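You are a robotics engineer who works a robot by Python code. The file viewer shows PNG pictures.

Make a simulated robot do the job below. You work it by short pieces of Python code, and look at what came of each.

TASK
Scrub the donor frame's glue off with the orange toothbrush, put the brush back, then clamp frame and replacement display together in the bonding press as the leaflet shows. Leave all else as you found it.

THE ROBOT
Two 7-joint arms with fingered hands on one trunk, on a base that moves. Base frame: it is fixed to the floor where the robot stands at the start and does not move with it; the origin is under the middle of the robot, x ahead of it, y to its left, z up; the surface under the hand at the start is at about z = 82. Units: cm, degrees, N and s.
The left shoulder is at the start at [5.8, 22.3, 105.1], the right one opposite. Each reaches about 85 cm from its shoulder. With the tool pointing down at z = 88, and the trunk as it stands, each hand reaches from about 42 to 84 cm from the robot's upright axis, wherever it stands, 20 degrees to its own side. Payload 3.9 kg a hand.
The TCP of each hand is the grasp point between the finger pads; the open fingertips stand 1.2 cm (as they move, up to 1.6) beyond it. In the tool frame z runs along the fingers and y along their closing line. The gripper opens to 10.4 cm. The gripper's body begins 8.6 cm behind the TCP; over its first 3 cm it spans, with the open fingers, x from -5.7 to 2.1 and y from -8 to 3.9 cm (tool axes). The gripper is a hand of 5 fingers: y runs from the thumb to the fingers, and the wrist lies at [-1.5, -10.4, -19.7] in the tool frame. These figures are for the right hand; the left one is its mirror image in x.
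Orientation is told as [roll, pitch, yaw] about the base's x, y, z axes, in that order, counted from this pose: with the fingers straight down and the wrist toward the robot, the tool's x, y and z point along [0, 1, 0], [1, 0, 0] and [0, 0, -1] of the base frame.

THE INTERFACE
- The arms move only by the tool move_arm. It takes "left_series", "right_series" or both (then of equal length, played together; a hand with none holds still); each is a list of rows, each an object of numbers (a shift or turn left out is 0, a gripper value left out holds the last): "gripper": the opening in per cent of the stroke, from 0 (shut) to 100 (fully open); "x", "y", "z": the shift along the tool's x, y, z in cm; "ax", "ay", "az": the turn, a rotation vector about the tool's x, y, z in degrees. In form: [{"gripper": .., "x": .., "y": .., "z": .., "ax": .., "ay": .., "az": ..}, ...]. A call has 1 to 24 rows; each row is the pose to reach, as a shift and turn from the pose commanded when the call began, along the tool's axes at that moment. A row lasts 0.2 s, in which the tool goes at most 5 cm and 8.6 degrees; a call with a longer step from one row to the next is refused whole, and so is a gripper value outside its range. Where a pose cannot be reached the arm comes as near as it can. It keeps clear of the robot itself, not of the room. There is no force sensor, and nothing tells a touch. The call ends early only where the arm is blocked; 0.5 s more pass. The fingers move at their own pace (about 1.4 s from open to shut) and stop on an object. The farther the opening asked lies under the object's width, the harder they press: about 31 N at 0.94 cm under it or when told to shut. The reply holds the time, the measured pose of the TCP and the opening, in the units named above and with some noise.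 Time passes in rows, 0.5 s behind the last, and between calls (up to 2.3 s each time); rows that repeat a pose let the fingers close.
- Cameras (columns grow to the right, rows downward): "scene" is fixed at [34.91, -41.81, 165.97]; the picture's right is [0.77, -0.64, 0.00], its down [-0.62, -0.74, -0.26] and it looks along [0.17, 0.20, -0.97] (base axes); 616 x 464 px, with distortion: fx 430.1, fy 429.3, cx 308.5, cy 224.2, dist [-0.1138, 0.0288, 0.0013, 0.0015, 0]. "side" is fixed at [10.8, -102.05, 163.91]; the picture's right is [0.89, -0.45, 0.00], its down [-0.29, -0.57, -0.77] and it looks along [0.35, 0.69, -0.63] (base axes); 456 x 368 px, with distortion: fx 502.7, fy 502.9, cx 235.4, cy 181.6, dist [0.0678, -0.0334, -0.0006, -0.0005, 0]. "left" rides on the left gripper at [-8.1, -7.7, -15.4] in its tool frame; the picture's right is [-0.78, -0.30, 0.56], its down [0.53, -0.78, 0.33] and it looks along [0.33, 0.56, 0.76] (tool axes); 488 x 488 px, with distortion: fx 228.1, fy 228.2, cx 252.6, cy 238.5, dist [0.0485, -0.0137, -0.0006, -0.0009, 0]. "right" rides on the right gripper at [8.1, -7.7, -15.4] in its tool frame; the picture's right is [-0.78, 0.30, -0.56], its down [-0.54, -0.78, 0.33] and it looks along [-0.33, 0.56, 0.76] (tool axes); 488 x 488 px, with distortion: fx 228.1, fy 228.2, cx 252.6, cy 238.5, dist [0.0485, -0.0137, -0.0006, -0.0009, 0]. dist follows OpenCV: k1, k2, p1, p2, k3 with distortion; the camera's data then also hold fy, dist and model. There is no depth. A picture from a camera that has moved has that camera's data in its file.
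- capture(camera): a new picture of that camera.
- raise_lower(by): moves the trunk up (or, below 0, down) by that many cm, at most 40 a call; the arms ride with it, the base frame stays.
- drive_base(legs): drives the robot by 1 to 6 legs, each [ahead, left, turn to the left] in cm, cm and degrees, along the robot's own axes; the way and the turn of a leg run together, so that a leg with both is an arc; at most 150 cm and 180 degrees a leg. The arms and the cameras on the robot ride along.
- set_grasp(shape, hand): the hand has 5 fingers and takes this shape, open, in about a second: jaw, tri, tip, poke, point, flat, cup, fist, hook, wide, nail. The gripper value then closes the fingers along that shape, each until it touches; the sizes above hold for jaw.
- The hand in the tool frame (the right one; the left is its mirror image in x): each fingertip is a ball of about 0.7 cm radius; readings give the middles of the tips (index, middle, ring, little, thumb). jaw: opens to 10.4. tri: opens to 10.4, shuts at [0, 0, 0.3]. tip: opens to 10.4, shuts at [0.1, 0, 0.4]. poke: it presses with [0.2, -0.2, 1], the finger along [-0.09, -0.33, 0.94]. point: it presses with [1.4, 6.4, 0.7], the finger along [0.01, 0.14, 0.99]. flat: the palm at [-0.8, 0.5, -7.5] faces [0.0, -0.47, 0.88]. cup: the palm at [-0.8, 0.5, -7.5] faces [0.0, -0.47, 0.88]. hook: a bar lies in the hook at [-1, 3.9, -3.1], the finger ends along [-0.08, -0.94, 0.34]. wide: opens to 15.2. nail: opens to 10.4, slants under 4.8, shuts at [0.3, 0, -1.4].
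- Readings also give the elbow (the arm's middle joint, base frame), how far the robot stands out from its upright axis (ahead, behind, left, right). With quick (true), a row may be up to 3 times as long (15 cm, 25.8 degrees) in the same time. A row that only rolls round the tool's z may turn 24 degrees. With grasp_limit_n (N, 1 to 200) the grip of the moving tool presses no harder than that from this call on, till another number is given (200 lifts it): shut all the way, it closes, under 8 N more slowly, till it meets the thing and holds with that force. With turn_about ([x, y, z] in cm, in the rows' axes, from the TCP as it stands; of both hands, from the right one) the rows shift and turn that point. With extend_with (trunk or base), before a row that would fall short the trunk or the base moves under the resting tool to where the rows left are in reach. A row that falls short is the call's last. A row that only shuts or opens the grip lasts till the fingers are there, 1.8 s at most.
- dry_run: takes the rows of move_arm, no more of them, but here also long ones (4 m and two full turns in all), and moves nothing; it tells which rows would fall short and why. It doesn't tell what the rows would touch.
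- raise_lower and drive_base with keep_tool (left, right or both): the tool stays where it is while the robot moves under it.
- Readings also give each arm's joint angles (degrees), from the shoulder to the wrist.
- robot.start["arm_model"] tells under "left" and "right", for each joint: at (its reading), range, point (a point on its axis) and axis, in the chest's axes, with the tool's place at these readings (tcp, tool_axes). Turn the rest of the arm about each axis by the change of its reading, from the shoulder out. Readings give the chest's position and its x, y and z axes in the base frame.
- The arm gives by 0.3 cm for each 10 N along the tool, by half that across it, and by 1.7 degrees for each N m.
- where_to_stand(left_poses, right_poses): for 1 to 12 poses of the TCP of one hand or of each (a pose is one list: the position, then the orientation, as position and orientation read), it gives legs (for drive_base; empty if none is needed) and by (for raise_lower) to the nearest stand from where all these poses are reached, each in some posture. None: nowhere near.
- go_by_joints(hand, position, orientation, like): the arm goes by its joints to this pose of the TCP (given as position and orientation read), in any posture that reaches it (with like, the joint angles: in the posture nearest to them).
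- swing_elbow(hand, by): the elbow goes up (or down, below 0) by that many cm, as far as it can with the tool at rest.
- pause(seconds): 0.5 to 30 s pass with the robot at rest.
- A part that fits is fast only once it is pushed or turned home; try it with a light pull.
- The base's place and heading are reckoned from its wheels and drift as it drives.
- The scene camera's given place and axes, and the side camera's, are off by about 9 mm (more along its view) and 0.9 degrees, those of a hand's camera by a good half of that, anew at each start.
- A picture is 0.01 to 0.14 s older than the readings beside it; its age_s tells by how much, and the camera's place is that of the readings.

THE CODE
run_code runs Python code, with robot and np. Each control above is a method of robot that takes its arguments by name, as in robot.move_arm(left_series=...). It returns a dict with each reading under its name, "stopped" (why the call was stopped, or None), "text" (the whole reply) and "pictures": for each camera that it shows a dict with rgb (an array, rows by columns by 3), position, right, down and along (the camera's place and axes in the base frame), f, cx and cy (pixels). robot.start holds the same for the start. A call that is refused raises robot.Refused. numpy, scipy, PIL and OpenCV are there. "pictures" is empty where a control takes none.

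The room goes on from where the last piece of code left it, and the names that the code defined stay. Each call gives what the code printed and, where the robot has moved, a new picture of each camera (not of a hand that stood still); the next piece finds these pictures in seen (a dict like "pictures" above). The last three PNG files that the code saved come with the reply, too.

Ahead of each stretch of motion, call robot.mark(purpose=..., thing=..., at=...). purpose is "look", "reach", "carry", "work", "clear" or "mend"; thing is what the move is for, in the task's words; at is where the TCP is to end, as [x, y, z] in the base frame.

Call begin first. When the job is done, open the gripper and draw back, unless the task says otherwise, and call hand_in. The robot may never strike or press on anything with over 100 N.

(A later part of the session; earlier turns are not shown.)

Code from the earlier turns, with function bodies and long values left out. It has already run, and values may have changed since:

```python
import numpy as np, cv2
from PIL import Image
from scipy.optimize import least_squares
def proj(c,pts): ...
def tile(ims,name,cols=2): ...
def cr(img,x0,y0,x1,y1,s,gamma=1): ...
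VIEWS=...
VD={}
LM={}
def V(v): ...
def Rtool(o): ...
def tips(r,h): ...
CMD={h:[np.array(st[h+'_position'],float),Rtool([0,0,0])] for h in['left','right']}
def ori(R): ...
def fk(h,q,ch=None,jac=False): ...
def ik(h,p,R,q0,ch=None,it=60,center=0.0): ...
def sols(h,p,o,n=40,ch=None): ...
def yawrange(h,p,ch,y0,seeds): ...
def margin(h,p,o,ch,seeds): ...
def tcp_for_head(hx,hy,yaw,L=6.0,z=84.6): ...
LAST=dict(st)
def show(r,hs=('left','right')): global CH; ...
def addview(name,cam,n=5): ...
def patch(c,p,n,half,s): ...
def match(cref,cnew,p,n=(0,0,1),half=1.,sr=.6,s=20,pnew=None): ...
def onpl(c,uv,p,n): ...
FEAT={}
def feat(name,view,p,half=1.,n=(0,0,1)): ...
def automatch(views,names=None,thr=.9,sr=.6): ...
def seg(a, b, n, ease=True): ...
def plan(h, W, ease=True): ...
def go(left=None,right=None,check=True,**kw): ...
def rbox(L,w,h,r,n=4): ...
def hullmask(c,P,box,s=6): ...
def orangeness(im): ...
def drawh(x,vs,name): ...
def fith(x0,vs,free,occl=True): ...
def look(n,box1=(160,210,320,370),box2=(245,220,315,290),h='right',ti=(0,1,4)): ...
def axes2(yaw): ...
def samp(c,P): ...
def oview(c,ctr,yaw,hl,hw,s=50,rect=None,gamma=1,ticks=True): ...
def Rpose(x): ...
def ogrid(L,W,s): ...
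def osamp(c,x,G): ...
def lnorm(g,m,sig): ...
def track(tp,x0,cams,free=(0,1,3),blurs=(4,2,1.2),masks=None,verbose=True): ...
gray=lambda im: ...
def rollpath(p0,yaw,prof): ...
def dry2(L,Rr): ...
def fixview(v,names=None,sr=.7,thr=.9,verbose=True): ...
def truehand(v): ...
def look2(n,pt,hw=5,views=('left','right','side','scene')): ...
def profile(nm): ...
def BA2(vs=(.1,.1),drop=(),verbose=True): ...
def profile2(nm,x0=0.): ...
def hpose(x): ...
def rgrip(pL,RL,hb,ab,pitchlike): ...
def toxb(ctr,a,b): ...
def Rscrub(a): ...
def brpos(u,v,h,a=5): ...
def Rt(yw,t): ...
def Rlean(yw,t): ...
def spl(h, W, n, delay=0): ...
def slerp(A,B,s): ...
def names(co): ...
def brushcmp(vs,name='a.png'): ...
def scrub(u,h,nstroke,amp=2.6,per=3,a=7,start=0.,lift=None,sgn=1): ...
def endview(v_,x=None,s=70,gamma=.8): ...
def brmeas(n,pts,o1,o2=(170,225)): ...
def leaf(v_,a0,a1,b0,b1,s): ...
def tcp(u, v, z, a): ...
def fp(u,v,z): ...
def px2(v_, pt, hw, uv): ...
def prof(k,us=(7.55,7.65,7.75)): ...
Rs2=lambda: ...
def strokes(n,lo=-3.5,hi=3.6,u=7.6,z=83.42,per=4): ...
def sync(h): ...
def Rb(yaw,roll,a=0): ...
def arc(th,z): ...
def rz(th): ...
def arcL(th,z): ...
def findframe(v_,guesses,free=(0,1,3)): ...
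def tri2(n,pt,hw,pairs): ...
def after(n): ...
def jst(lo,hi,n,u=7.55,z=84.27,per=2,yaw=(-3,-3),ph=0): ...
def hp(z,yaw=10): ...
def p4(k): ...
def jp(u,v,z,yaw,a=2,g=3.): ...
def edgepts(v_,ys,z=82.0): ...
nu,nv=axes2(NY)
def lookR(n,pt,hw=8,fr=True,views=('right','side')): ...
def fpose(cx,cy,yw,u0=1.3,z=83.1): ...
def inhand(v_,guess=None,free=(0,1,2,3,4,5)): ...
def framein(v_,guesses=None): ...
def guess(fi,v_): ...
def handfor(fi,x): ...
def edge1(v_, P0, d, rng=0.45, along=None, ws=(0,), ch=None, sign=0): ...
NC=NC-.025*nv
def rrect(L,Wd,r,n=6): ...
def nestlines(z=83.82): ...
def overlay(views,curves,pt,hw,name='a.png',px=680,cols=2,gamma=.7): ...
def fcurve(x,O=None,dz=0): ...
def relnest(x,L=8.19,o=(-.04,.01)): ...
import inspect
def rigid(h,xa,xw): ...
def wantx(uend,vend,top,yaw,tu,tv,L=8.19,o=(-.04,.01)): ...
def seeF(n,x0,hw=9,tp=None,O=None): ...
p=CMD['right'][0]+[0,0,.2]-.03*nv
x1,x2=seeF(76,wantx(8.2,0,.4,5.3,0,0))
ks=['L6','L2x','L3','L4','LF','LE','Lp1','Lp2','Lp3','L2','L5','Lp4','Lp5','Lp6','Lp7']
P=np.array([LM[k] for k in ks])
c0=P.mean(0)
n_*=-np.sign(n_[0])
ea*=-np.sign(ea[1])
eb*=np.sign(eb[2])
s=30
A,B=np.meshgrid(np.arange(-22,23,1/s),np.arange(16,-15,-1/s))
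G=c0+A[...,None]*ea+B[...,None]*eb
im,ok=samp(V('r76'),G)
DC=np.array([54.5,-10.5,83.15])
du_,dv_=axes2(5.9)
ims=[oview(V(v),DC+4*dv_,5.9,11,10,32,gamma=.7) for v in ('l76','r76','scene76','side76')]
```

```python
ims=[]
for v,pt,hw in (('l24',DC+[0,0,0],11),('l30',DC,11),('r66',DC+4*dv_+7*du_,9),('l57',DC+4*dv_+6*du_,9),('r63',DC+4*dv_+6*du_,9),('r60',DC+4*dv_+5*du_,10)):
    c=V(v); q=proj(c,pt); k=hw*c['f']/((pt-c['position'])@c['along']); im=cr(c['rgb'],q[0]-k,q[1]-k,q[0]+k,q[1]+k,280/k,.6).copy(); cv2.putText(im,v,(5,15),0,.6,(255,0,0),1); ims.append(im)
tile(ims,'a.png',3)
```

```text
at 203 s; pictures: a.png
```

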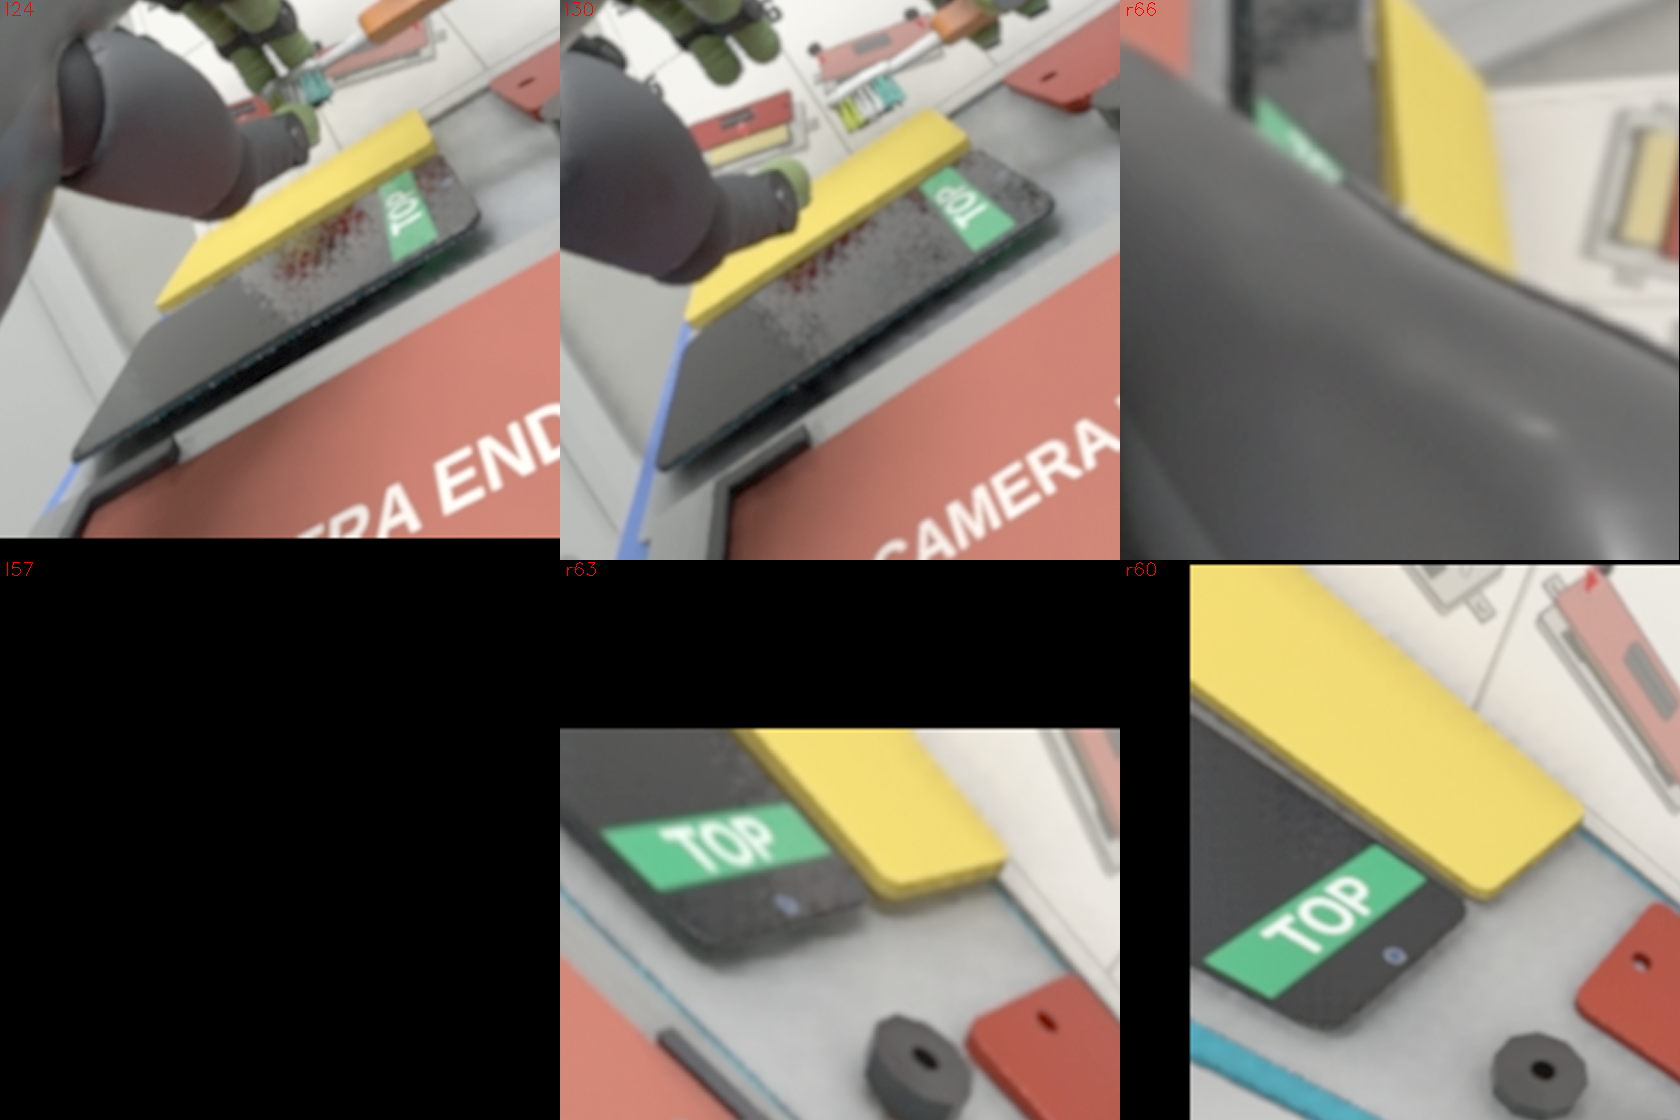

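```python
ims=[]
for v in ('l24','l25','l26','l30','l29','l23'):
    print(v,V(v)['position'].round(1),v in VD)
for v in ('l24','l30'):
    c=V(v); pt=DC-3*dv_; q=proj(c,pt); k=10*c['f']/((pt-c['position'])@c['along'])
    ims.append(cr(c['rgb'],q[0]-k,q[1]-k*.8,q[0]+k,q[1]+k*.8,400/k,.45).copy())
for v in ('l24','l30'):
    ims.append(oview(V(v),np.r_[DC[:2],82.15],5.9,10,6,40,gamma=.45))
tile(ims,'a.png',2)
```

```text
l24 [ 35.8 -20.4  90.6] True
l25 [ 35.8 -20.4  90.6] True
l26 [ 35.9 -20.4  90.6] True
l30 [ 33.2 -16.5  93.5] True
l29 [ 35.9 -20.3  90.6] False
l23 [ 43.8 -18.1 100.9] True
at 203 s; pictures: a.png
```

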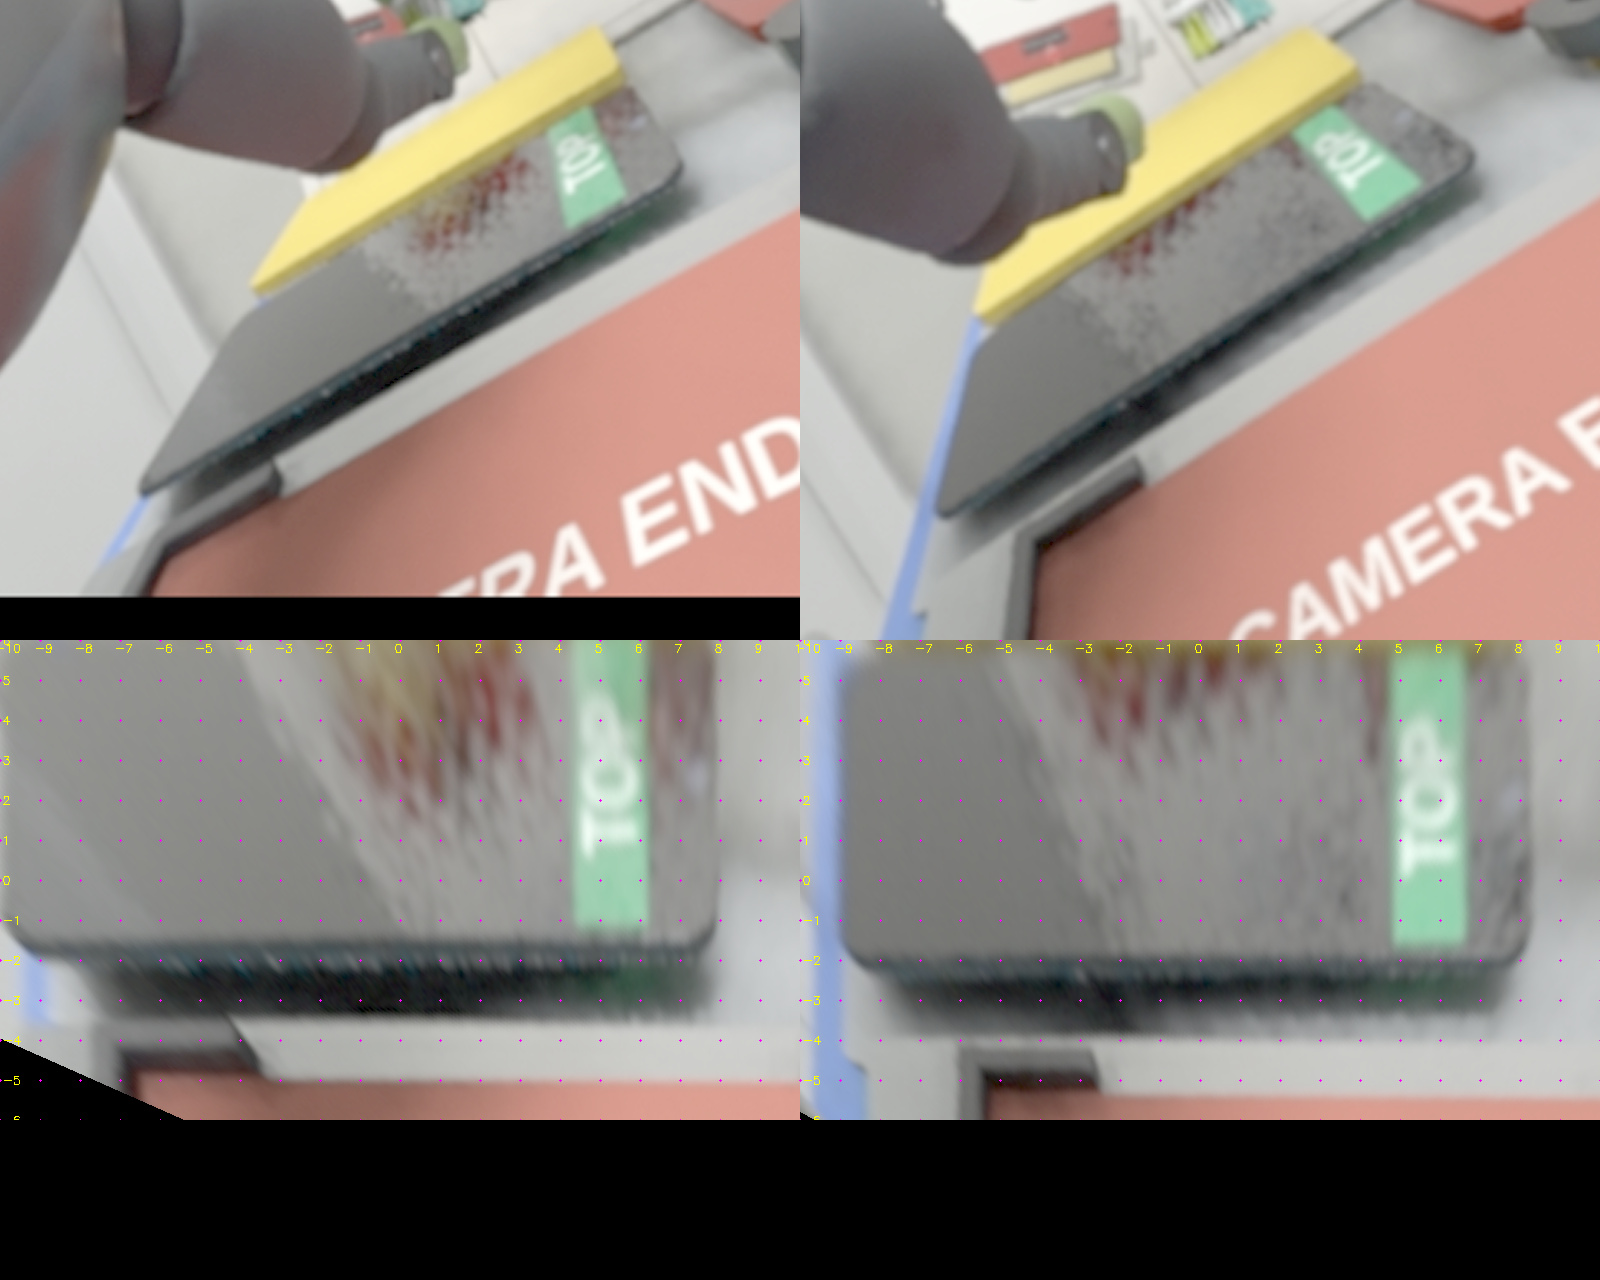

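```python
from scipy.ndimage import gaussian_filter1d
def edgesamples(dim,kind):
    L,W,t=dim[:3]; S=[]
    for sv in (1,-1):
        for a in np.linspace(-L/2+1.1,L/2-1.1,13): S.append(('o',0,sv,a))
    for su in (1,-1):
        for b in np.linspace(-W/2+1.0,W/2-1.0,6): S.append(('o',1,su,b))
    if kind=='disp':
        for su in (1,-1):
            for b in np.linspace(-2.9,2.9,7): S.append(('g',1,su,b))
        for sv in (1,-1):
            for a in (-.4,.4): S.append(('g',0,sv,a))
    return S
def spoint(s,dim,x,c):
    L,W,t=dim[:3]; Rf=Rpose(x); k,ax,sg,a=s
    if k=='o':
        p=np.array([a,sg*W/2,0] if ax==0 else [sg*L/2,a,0.]); n=np.array([0,sg,0.] if ax==0 else [sg,0,0.])
        if (c['position']-x[:3]-Rf@p)@(Rf@n)>0: p=p-[0,0,t]
    else:
        gu,gl,gw=dim[3:6]
        p=np.array([gu+a,sg*gw/2,0] if ax==0 else [gu+sg*gl/2,a,0.]); n=np.array([0,sg,0.] if ax==0 else [sg,0,0.])
    return x[:3]+Rf@p,Rf@n
def measure(views,dim,x,kind,rng):
    M=[]; tt=np.arange(-rng-.25,rng+.25,.02)
    for v_ in views:
        c=V(v_)
        for s in edgesamples(dim,kind):
            p,n=spoint(s,dim,x,c); al=np.cross(Rpose(x)[:,2],n)
            if (p-c['position'])@c['along']<3: continue
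            im,ok=samp(c,p+tt[None,:,None]*n+np.array([-.2,0,.2])[:,None,None]*al)
            if not ok.all(): continue
            im=im.mean(0); q0=proj(c,p); ta=proj(c,p+.1*al)-q0; ta/=np.linalg.norm(ta); nn=np.array([-ta[1],ta[0]]); ppc=abs((proj(c,p+.1*n)-q0)@nn)*10
            if s[0]=='g': f=-(im[:,1]-im[:,0]); th=25
            elif kind=='disp': f=im.mean(1); th=25
            else: f=-((im[:,0]+im[:,1])/2-im[:,2])/(im.mean(1)+30)*200; th=35
            g=gaussian_filter1d(f,max(1.5,.5/ppc/.02),order=1); g[:10]=0; g[-10:]=0; i=int(np.argmax(g)); w_=int(min(12,max(6,1.6/ppc/.02)))
            lo,hi=max(0,i-w_),min(len(tt)-1,i+w_)
            if f[hi]-f[lo]<th or i<=10 or i>=len(tt)-11: continue
            if s[0]=='o' and kind=='disp' and im[lo].mean()>115: continue
            w=np.maximum(g[lo:hi+1]-.5*g[i],0); e=(tt[lo:hi+1]*w).sum()/w.sum()
            M.append((v_,s,proj(c,p+e*n),nn))
    return M
def fitpart(x0,dim,views,kind,free=(0,1,2,3,4,5),fdim=(),rngs=(.6,.35,.25),prior=None,verbose=True):
    x=np.array(x0,float); dim=np.array(dim,float); free=list(free); fdim=list(fdim); xs=x.copy(); C={v:V(v) for v in views}
    pr=np.array(prior or [2,2,1,10,5,5.])
    for rng in rngs:
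        M=measure(views,dim,x,kind,rng)
        def f(z):
            x_=x.copy(); x_[free]=z[:len(free)]; d_=dim.copy(); d_[fdim]=z[len(free):]
            return np.r_[[(proj(C[v_],spoint(s,d_,x_,C[v_])[0])-q)@nn/.3 for v_,s,q,nn in M],((x_-xs)/pr)[free]]
        o=least_squares(f,np.r_[x[free],dim[fdim]],loss='cauchy',x_scale=.1); x[free]=o.x[:len(free)]; dim[fdim]=o.x[len(free):]
    r=np.abs(o.fun[:len(M)]*.3)
    if verbose: print('fit',x.round(2),dim.round(2),{v:(int(sum(1 for m,e in zip(M,r) if m[0]==v and e<.5)),int(sum(1 for m in M if m[0]==v))) for v in views})
    fitpart.M=(M,r); return x,dim
for v in ('r60','r63'): print(v,v in VD)
xd,DD=fitpart([54.4,-10.45,83.15,5.9,0,0],[15.9,7.0,.25,5.55,1.8,6.7],['l76','r76','scene76','side76','r60','r63','l30','scene58'],'disp',free=(0,1,2,3),fdim=(0,1,2,3,4,5))
xp,PD=fitpart([62.3,-9.7,83.4,4.2,0,0],[16.2,7.3,.6],['l76','r76','scene76','side76','r60','r63','l30','scene58'],'pad',free=(0,1,2,3),fdim=(0,1,2))
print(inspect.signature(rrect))
```

```text
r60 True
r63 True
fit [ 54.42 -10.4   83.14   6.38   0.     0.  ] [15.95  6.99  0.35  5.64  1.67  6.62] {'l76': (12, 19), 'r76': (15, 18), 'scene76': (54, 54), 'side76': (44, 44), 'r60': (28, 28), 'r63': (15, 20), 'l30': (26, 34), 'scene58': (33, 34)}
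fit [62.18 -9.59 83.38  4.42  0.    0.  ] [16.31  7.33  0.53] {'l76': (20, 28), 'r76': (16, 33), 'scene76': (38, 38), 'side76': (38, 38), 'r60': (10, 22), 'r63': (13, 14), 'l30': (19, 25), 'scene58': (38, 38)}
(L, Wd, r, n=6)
at 203 s; pictures: none, as the robot has not moved
```

```python
p0=CMD['right'][0]; Rp=Rtool([0,0,8]); pc=np.r_[NC[:2],0]
robot.mark(purpose='work',thing='donor frame',at=[float(pc[0]),float(pc[1]),84.8])
S=spl('right',[(p0+[0,0,1.5],None,76),(pc+[0,.8,86.9],Rp,35),(pc+[0,0,86.2],Rp,10)],8)
S+=seg((pc+[0,0,86.2],Rp,10),(pc+[0,0,84.78],Rp,10),4,True)
r=go(right=S)
x1,x2=seeF(77,x2)
```

```text
t 206.0 stopped None base [0.36, -0.24, 0.1] chest [1.73, -0.07, 105.7]
right [43.93, -15.57, 85.25] [0.0, -0.4, 7.9] cmd [ 43.85 -15.67  84.78] [0. 0. 8.] w 0.91 q [ 84.  53. -73. 135.  51. -87.  70.]
   tips [[0.87, 1.21, 0.42], [-0.88, 1.31, 0.41], [-2.51, -0.61, -5.51], [-3.57, -0.84, -6.23], [-0.02, -1.28, 0.31]]
fit [ 43.81 -15.69  83.96   5.79  -0.72   0.42] inlier [0.65]
ends in nest (u,v,top over pad): [[-8.22, -0.08, 0.52], [8.16, 0.03, 0.4]] tilt [-0.72  0.42]
fit [ 43.86 -15.7   83.88   5.51  -0.28  -0.21] inlier [0.64, 0.5]
ends in nest (u,v,top over pad): [[-8.2, 0.0, 0.35], [8.18, 0.04, 0.41]] tilt [-0.28 -0.21]
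[[45.01, -14.54, 84.84], [45.35, -16.26, 84.85], [42.67, -15.77, 84.93]]
at 206 s; pictures: scene, right, side, a.png
```

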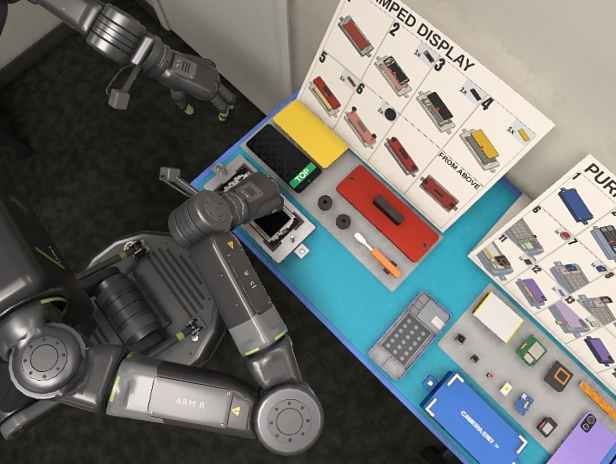

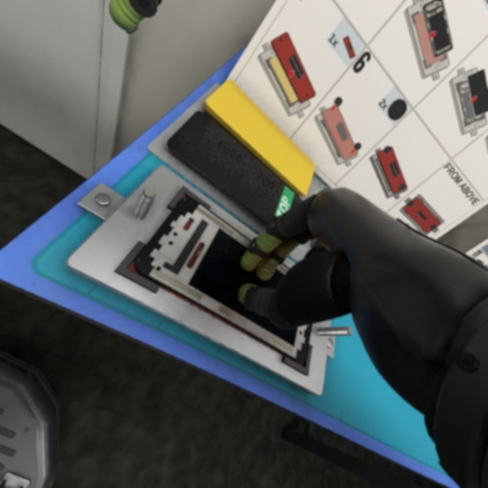

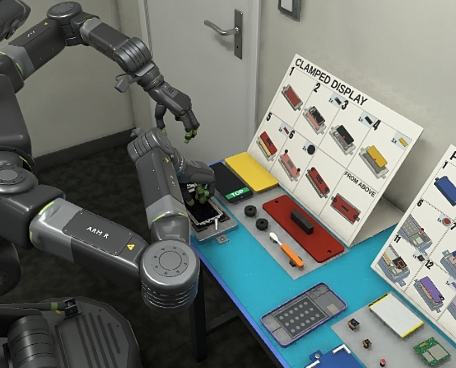

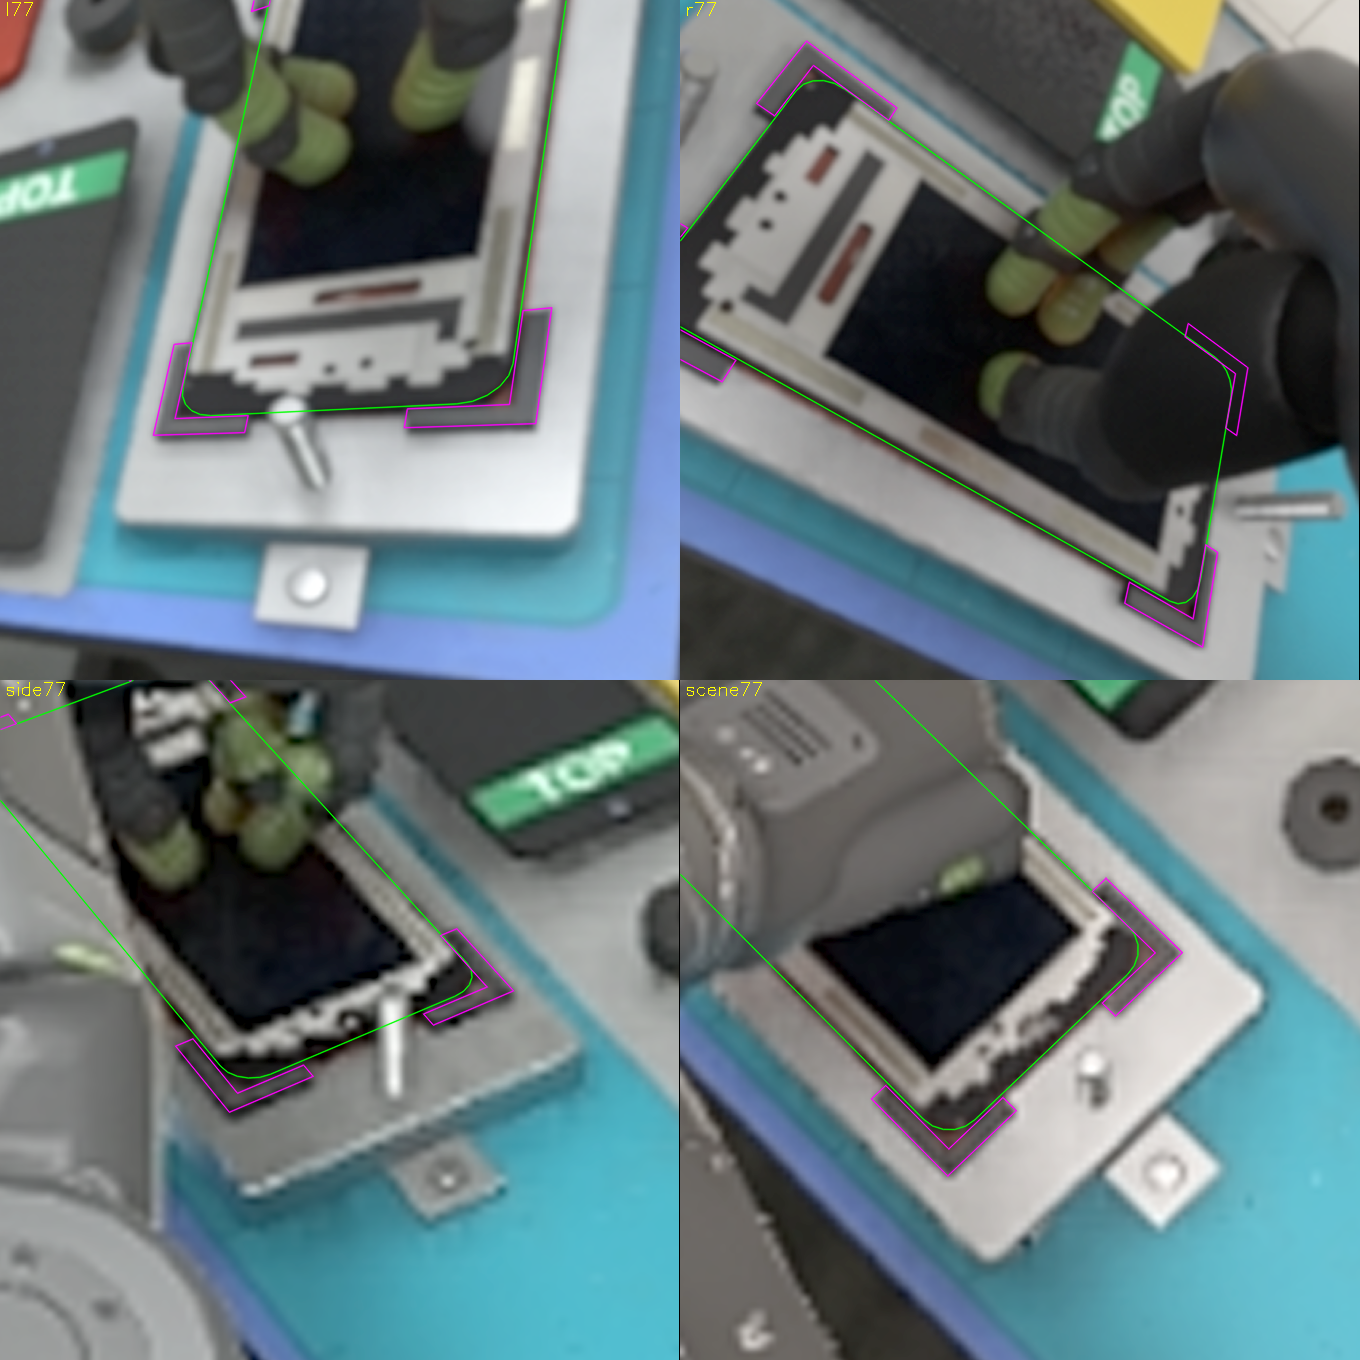

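```python
TI={'right':np.array([.87,1.21,.42]),'left':np.array([-.87,1.21,.42])}
RR,RL=Rtool([0,0,15]),Rtool([0,0,-30])
def endpose(h,x,L,out,z,dv=0):
    u,v=axes2(x[3]); sg=1 if h=='right' else -1; R=RR if h=='right' else RL
    t=np.r_[x[:2],0]+sg*(L/2+.7+out)*u+dv*v+[0,0,z]; return t-R@TI[h]
pr_=endpose('right',xd,DD[0],.6,84.9); pl_=endpose('left',xd,DD[0],.6,84.9); print(pr_.round(2),pl_.round(2))
robot.mark(purpose='reach',thing='replacement display',at=[float(a) for a in pr_])
p0=CMD['right'][0]
Sr=spl('right',[(p0+[.3,0,2.3],None,None),((p0+pr_)/2+[0,0,2.6],slerp(CMD['right'][1],RR,.6),None),(pr_+[-.5,0,1.3],RR,None),(pr_,RR,10)],10)
Sl=spl('left',[(pl_+[-1.5,1,2.5],slerp(CMD['left'][1],RL,.8),14),(pl_,RL,10)],8,delay=2)
r=go(left=Sl,right=Sr)
def views(n,cams=('left','right','side','scene')):
    out=[]
    for cam in cams:
        nm=(cam[0] if cam in('left','right') else cam)+str(n); addview(nm,cam,6); out.append(nm)
        if cam in('left','right'): fixview(nm)
    return out
def truetips(v_):
    p_,R_=truehand(v_); return p_+np.array(LAST[VIEWS[v_]['cam']+'_fingertips'])[[0,1,4]]@R_.T
def inpart(P,x): return ((np.array(P)-x[:3])@Rpose(x)).round(2).tolist()
vs=views(78)
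for v_ in vs[:2]: print(v_,inpart(truetips(v_),xd),inpart(tips(LAST,VIEWS[v_]['cam'])[[0,1,4]],xd))
ims=[oview(V(v),np.r_[NC[:2],83.88],5.4,9,4.6,38,gamma=.8,ticks=False) for v in ('l78','r78','scene78','side78')]
tile(ims,'b.png')
```

```text
[ 54.51 -20.77  85.32] [52.77  0.18 85.32]
t 208.5 stopped None base [0.37, -0.23, 0.1] chest [2.05, -0.06, 105.59]
left [52.77, 0.46, 85.37] [-0.1, 0.1, -30.2] cmd [52.77  0.18 85.32] [  0.   0. -30.] w 1.35 q [105.  28. -96. 105.  64. -61.  56.]
   tips [[-0.75, 1.08, 0.4], [0.92, 1.12, 0.32], [2.51, -0.69, -5.71], [3.56, -0.82, -6.26], [-0.02, -0.94, 0.13]]
right [54.42, -21.03, 85.34] [-0.2, -0.1, 14.8] cmd [ 54.51 -20.77  85.32] [ 0.  0. 15.] w 0.85 q [ 84.  55. -70. 111.  60. -71.  42.]
   tips [[0.87, 1.21, 0.42], [-0.88, 1.31, 0.41], [-2.51, -0.61, -5.51], [-3.57, -0.84, -6.23], [-0.02, -1.28, 0.31]]
l78 4 rms 0.06 [-0.05  0.04  0.17  0.05 -0.    0.04] ['trayNL', 'L6', 'Lp3', 'L5']
r78 6 rms 0.10 [ 0.08 -0.06  0.04  0.04  0.    0.01] ['trayNR', 'L6', 'L2x', 'LF', 'Lp3', 'n2b']
l78 [[-9.79, 0.11, 1.71], [-11.1, 1.14, 1.79], [-11.58, -1.08, 1.99]] [[-9.73, -0.01, 1.83], [-11.04, 1.02, 1.91], [-11.52, -1.2, 2.1]]
r78 [[9.56, -0.02, 1.81], [11.28, 0.33, 1.83], [10.81, -2.36, 1.92]] [[9.53, -0.11, 1.78], [11.25, 0.25, 1.8], [10.78, -2.44, 1.89]]
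at 209 s; pictures: scene, right, left, side, b.png
```

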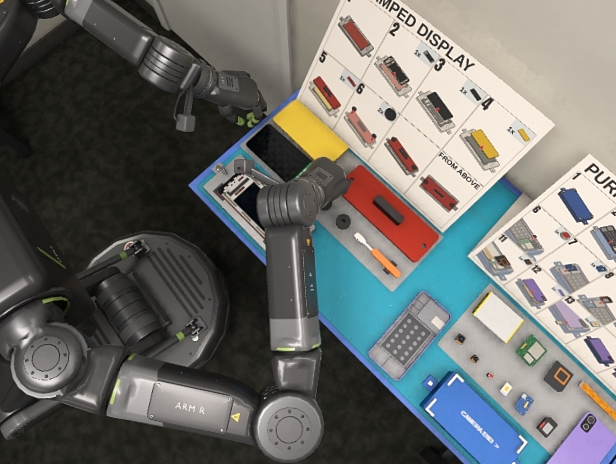

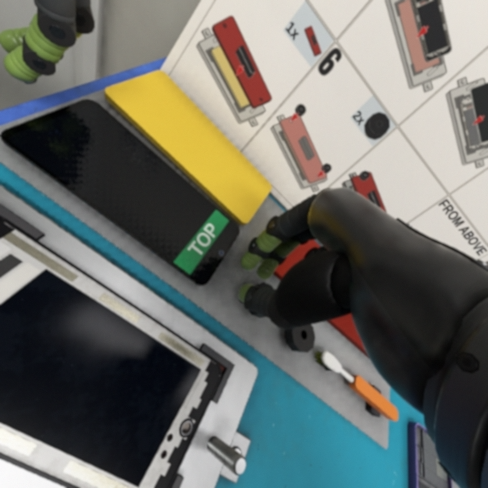

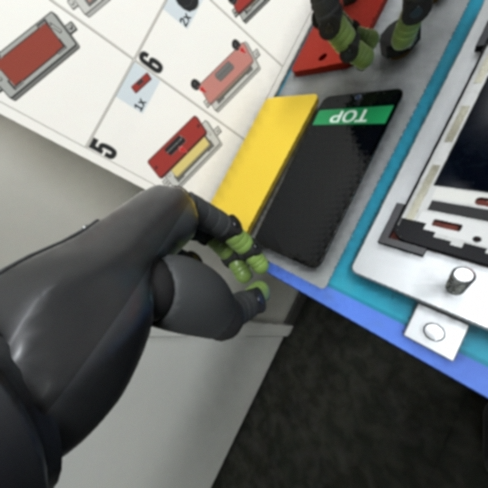

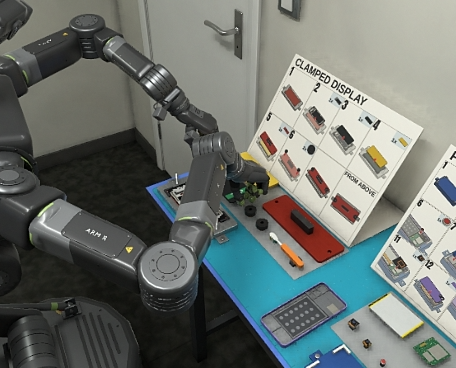

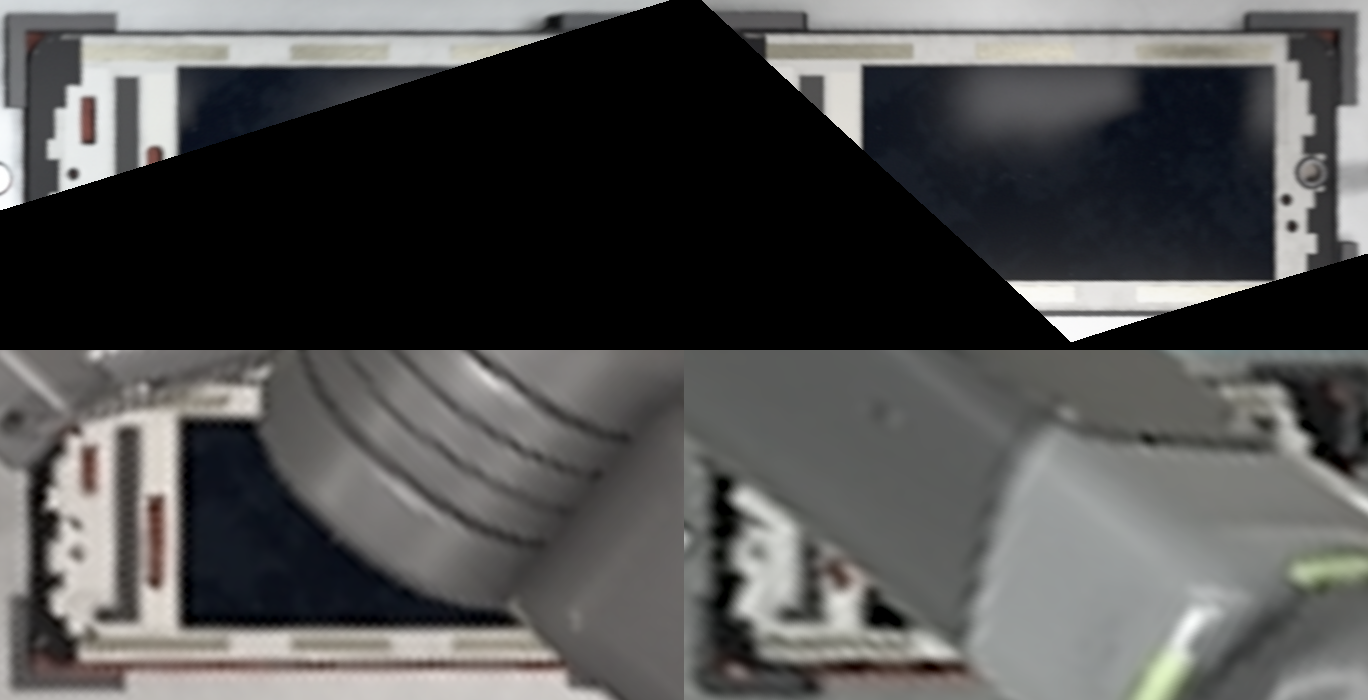

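```python
u_,v_d=axes2(xd[3])
pr0,pl0=CMD['right'][0],CMD['left'][0]
pr1=pr0-.55*u_+[0,0,-1.66]; pl1=pl0+.8*u_-.1*v_d+[0,0,-1.6]
robot.mark(purpose='reach',thing='replacement display',at=[float(a) for a in pr1])
r=go(left=spl('left',[(pl0+.65*u_-.1*v_d+[0,0,-.6],None,None),(pl1,None,None)],4),right=spl('right',[(pr0-.48*u_+[0,0,-.5],None,None),(pr1,None,None)],4))
vs=views(79,('left','right'))
for v_ in vs[:2]: print(v_,inpart(truetips(v_),xd),inpart(tips(LAST,VIEWS[v_]['cam'])[[0,1,4]],xd))
xd2,_=fitpart(xd,DD,vs,'disp',free=(0,1,2,3))
DO=rrect(DD[0],DD[1],.6); print(DO.shape)
def ballring(c,p,r=.7):
    d=p-c['position']; d/=np.linalg.norm(d); a=np.cross(d,[0,0,1]); a/=np.linalg.norm(a); b=np.cross(d,a); t=np.linspace(0,2*np.pi,25)[:,None]; return p+r*(np.cos(t)*a+np.sin(t)*b)
def showtips(vs,curves,pts,hw):
    T=np.vstack([truetips(v) for v in vs[:2]]); ims=[]
    for v_,pt in pts:
        overlay([v_],curves+[(ballring(V(v_),p),(255,0,255)) for p in T],pt,hw,name='t.png',cols=1); ims.append(np.array(Image.open('t.png')))
    import os; os.remove('t.png'); tile(ims,'a.png')
eL,eR=xd[:3]-8*u_,xd[:3]+8*u_
showtips(vs,[(fcurve(xd2,DO),(0,255,0))],[('l79',eL),('l79',eR),('r79',eL),('r79',eR)],5)
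```

```text
t 210.6 stopped None base [0.37, -0.23, 0.1] chest [1.9, -0.07, 105.83]
left [52.77, -0.55, 83.87] [-0.1, 0.0, -30.2] cmd [52.76 -0.63 83.72] [  0.   0. -30.] w 1.1 q [103.  26. -97. 104.  61. -60.  58.]
   tips [[-0.89, 1.06, 0.38], [0.88, 1.17, 0.45], [2.49, -0.66, -5.44], [3.81, -0.82, -6.12], [0.03, -1.29, 0.36]]
right [54.5, -20.24, 83.77] [-0.3, -0.1, 14.7] cmd [ 54.44 -20.22  83.66] [ 0.  0. 15.] w 0.9 q [ 83.  54. -72. 111.  58. -70.  43.]
   tips [[0.79, 1.2, 0.46], [-0.88, 1.31, 0.41], [-2.51, -0.61, -5.51], [-3.57, -0.84, -6.23], [-0.02, -1.28, 0.31]]
l79 4 rms 0.12 [ 0.12 -0.06  0.06  0.07 -0.01 -0.02] ['trayNL', 'L6', 'Lp3', 'L5']
r79 5 rms 0.09 [-0.07  0.1  -0.02  0.    0.03 -0.02] ['L2x', 'Lp3', 'n2b', 'trayNR', 'L6']
l79 [[-8.53, -0.26, 0.25], [-9.89, 0.88, 0.18], [-10.67, -1.6, 0.27]] [[-8.62, -0.22, 0.35], [-9.98, 0.92, 0.28], [-10.76, -1.56, 0.37]]
r79 [[8.84, -0.05, 0.1], [10.48, 0.3, 0.16], [10.0, -2.39, 0.25]] [[8.84, 0.06, 0.17], [10.47, 0.41, 0.23], [10.0, -2.28, 0.32]]
fit [ 54.47 -10.69  83.15   7.29   0.     0.  ] [15.95  6.99  0.35  5.64  1.67  6.62] {'l79': (26, 42), 'r79': (33, 44)}
(24, 3)
at 211 s; pictures: scene, right, left, side, a.png
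```

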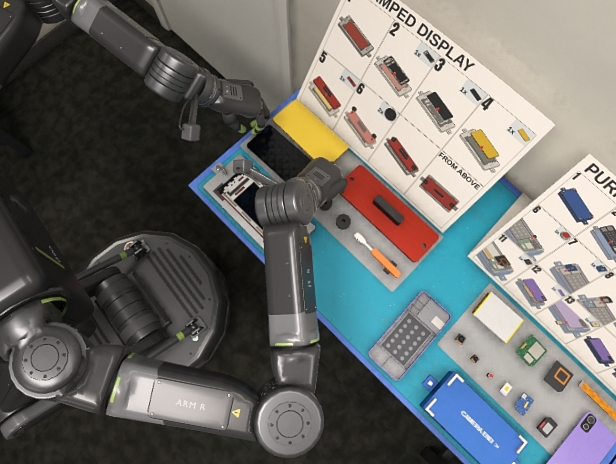

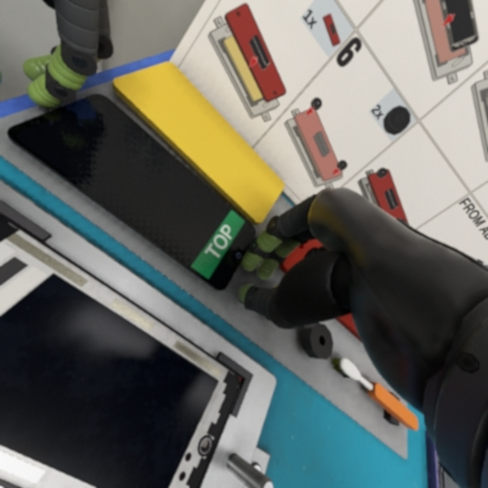

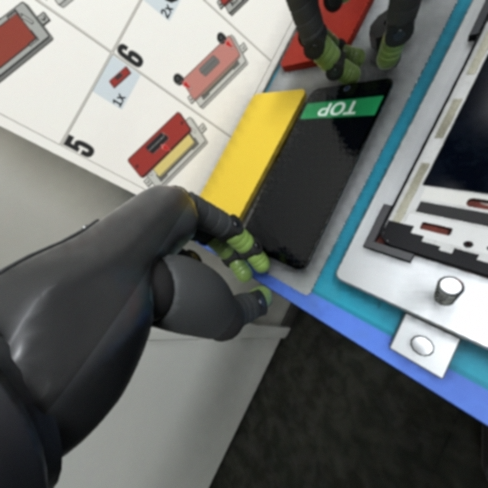

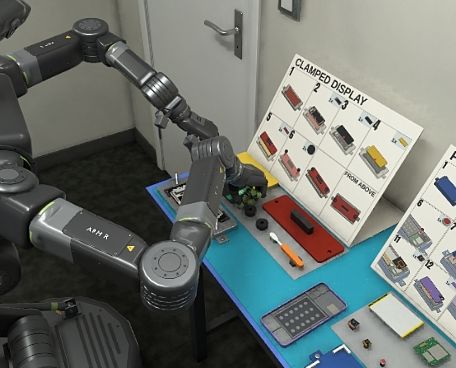

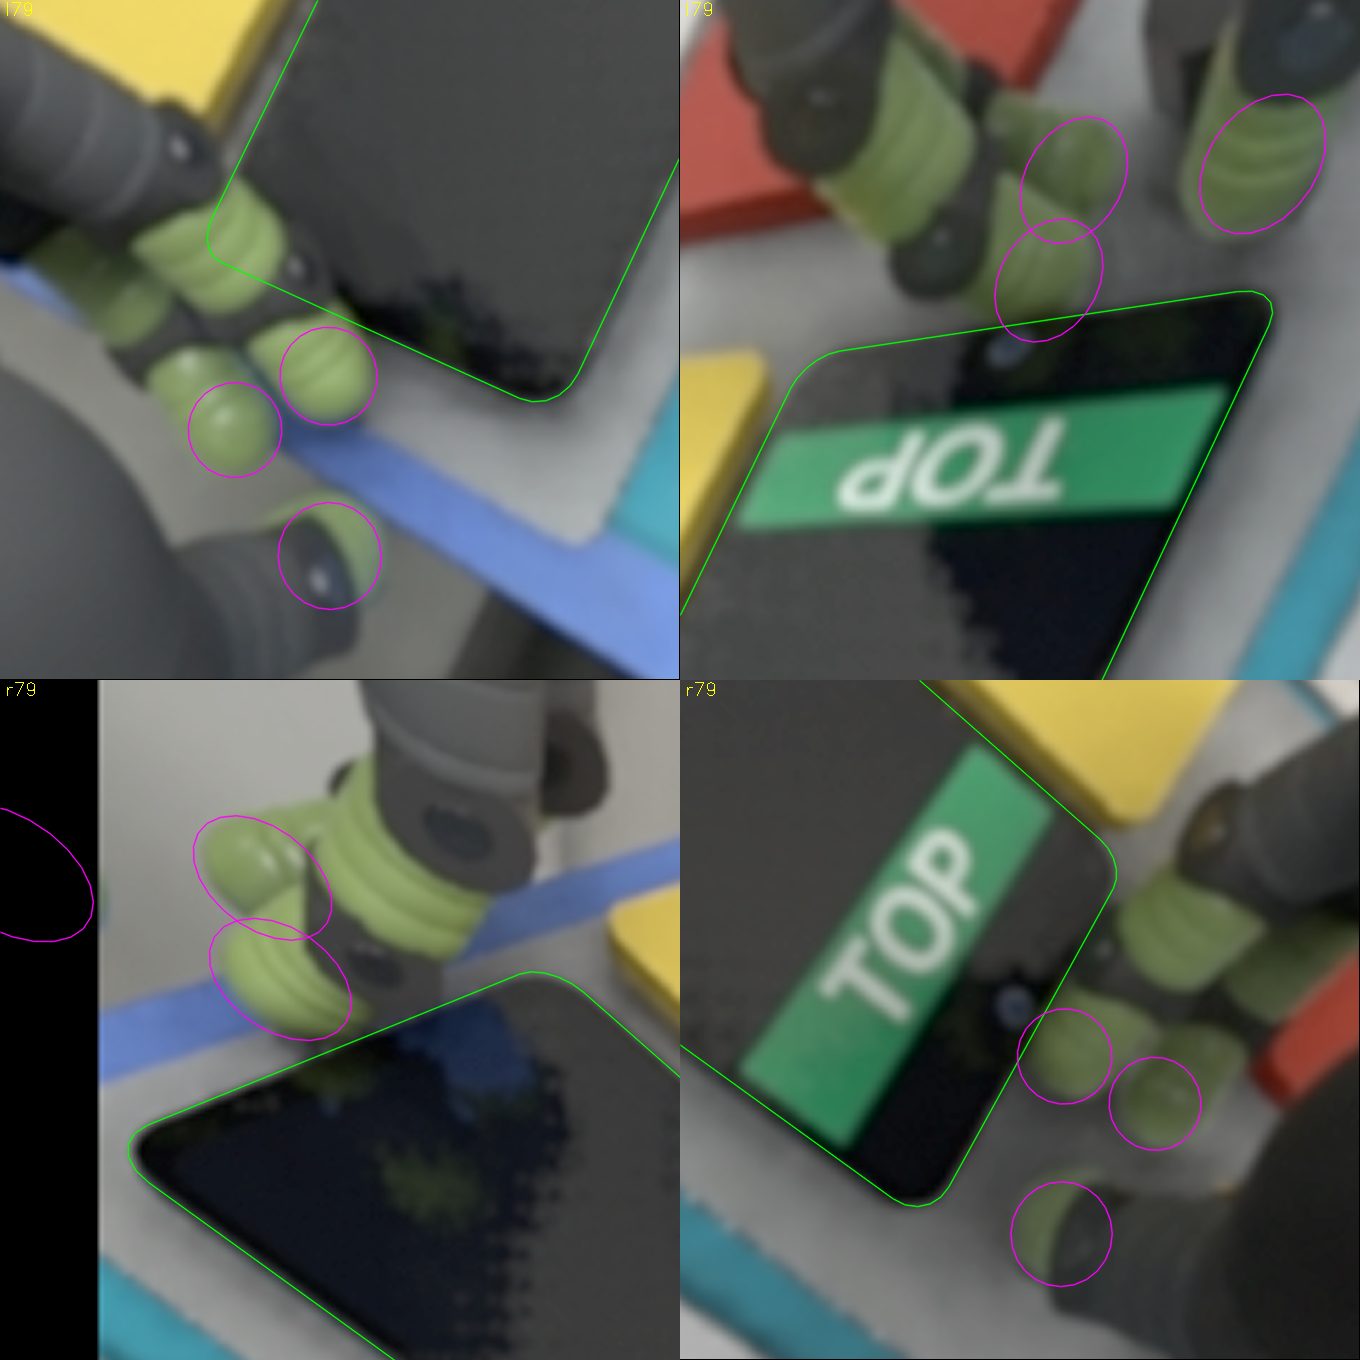

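```python
def nuv(p): d=np.array(p[:3])-NC; return np.array([d@nu,d@nv,p[2]])
LP0,LN=c0.copy(),n_.copy()
print('plane resid',((P-LP0)@LN).round(2))
for z in (82,82.85,83.38,84.5):
    out=[]
    for a in (-12,-4,4):
        p=np.r_[(NC+a*nu)[:2],z]; out.append(round(float(((LP0-p)@LN)/(nv@LN)),2))
    print(z,out)
xp2,_=fitpart(xp,PD,['l79','r79','l78','r78'],'pad',free=(0,1,2,3))
print('pad',nuv(xp).round(2),nuv(xp2).round(2),'disp',nuv(xd).round(2),nuv(xd2).round(2))
# base far edge and leaflet foot
for v_ in ('l79','r79','l78','r78'):
    print(v_,[round(5.15+edge1(v_,np.r_[(NC+a*nu+5.15*nv)[:2],83.4],nv,along=nu,ws=(-.3,0,.3),ch=(1,0,0),sign=-1),2) for a in (-10,-5,-2,2,5)])
ims=[oview(V(v),np.r_[(NC+4.8*nu+22.5*nv)[:2],82.05],5.4,5,3,60,gamma=.9) for v in ('r79','r60','scene76','side76')]
tile(ims,'a.png')
```

```text
plane resid [ 0.01  0.01  0.01  0.02 -0.01  0.   -0.01 -0.02  0.02 -0.    0.03 -0.    0.    0.   -0.05]
82 [22.28, 22.28, 22.29]
82.85 [22.77, 22.78, 22.78]
83.38 [23.08, 23.08, 23.09]
84.5 [23.73, 23.73, 23.74]
fit [62.32 -9.65 83.31  4.45  0.    0.  ] [16.31  7.33  0.53] {'l79': (18, 27), 'r79': (31, 36), 'l78': (20, 31), 'r78': (29, 38)}
pad [-4.33 18.83 83.38] [-4.25 18.96 83.31] disp [-4.26 11.02 83.14] [-3.96 11.05 83.15]
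l79 [5.12, 5.14, 5.15, 5.15, 5.16]
r79 [nan, 5.18, 5.17, 5.17, 5.19]
l78 [5.15, 5.17, 5.15, 5.17, 5.17]
r78 [nan, 5.2, 5.18, 5.18, 5.21]
at 211 s; pictures: a.png
```

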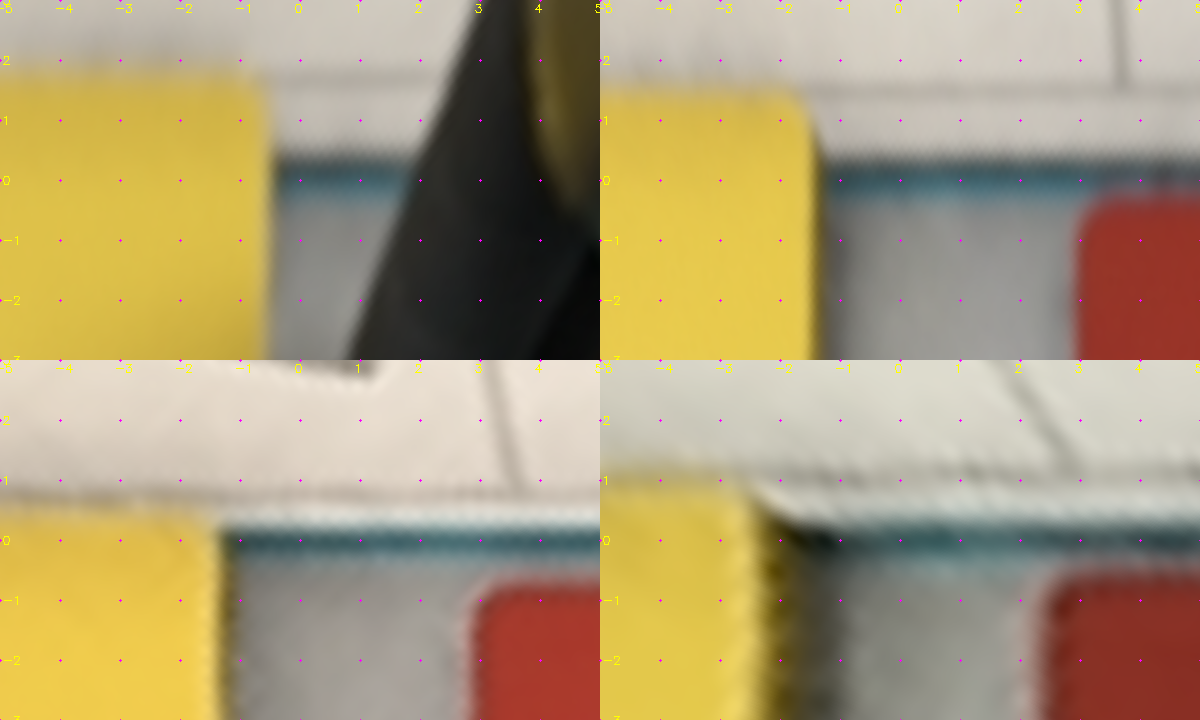

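```python
pr0,pl0=CMD['right'][0],CMD['left'][0]
pr1=pr0-.15*nu; pl1=pl0+.15*nu; pr2=pr1-.92*nv; pl2=pl1-.34*nv
robot.mark(purpose='work',thing='replacement display',at=[float(a) for a in pr2])
r=go(left=plan('left',[(pl1,None,None,2),(pl2,None,None,4)]),right=plan('right',[(pr1,None,None,2),(pr2,None,None,4)]))
vs=views(80,('left','right'))
xg=xd2.copy(); xg[:3]-=.6*nv; xg[3]=5.4
xd3,_=fitpart(xg,DD,vs,'disp',free=(0,1,2,3,4)); print(nuv(xd3).round(2))
for v_ in vs[:2]: print(v_,inpart(truetips(v_),xd3))
showtips(vs,[(fcurve(xd3,DO),(0,255,0))],[('l80',xd3[:3]),('r80',xd3[:3])],10)
```

```text
t 212.3 stopped None base [0.37, -0.23, 0.1] chest [1.87, -0.05, 105.83]
left [52.53, -0.53, 83.99] [0.0, 0.0, -29.8] cmd [52.44 -0.81 83.72] [  0.   0. -30.] w 1.17 q [103.  26. -97. 105.  61. -61.  58.]
   tips [[-0.94, 1.26, 0.46], [0.88, 1.17, 0.45], [2.49, -0.66, -5.44], [3.81, -0.82, -6.12], [0.03, -1.29, 0.36]]
right [53.75, -20.16, 83.83] [-0.3, 0.0, 14.7] cmd [ 53.51 -20.16  83.66] [ 0.  0. 15.] w 0.88 q [ 82.  55. -72. 113.  57. -70.  44.]
   tips [[0.79, 1.2, 0.46], [-0.88, 1.31, 0.41], [-2.51, -0.61, -5.51], [-3.57, -0.84, -6.23], [-0.02, -1.28, 0.31]]
l80 5 rms 0.09 [-0.04 -0.09  0.05  0.06 -0.01  0.05] ['trayNL', 'L6', 'Lp3', 'L5', 'n1b']
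r80 4 rms 0.06 [ 0.01  0.01 -0.04 -0.03  0.   -0.04] ['trayNR', 'L2x', 'Lp3', 'n2b']
fit [ 54.03 -10.62  83.08   4.35  -0.25   0.  ] [15.95  6.99  0.35  5.64  1.67  6.62] {'l80': (27, 50), 'r80': (44, 51)}
[-4.07 10.61 83.08]
l80 [[-8.64, -0.14, 0.46], [-10.2, 0.81, 0.47], [-10.87, -1.71, 0.55]]
r80 [[8.5, 0.02, 0.32], [10.12, 0.43, 0.38], [9.74, -2.27, 0.46]]
at 212 s; pictures: scene, right, side, a.png
```

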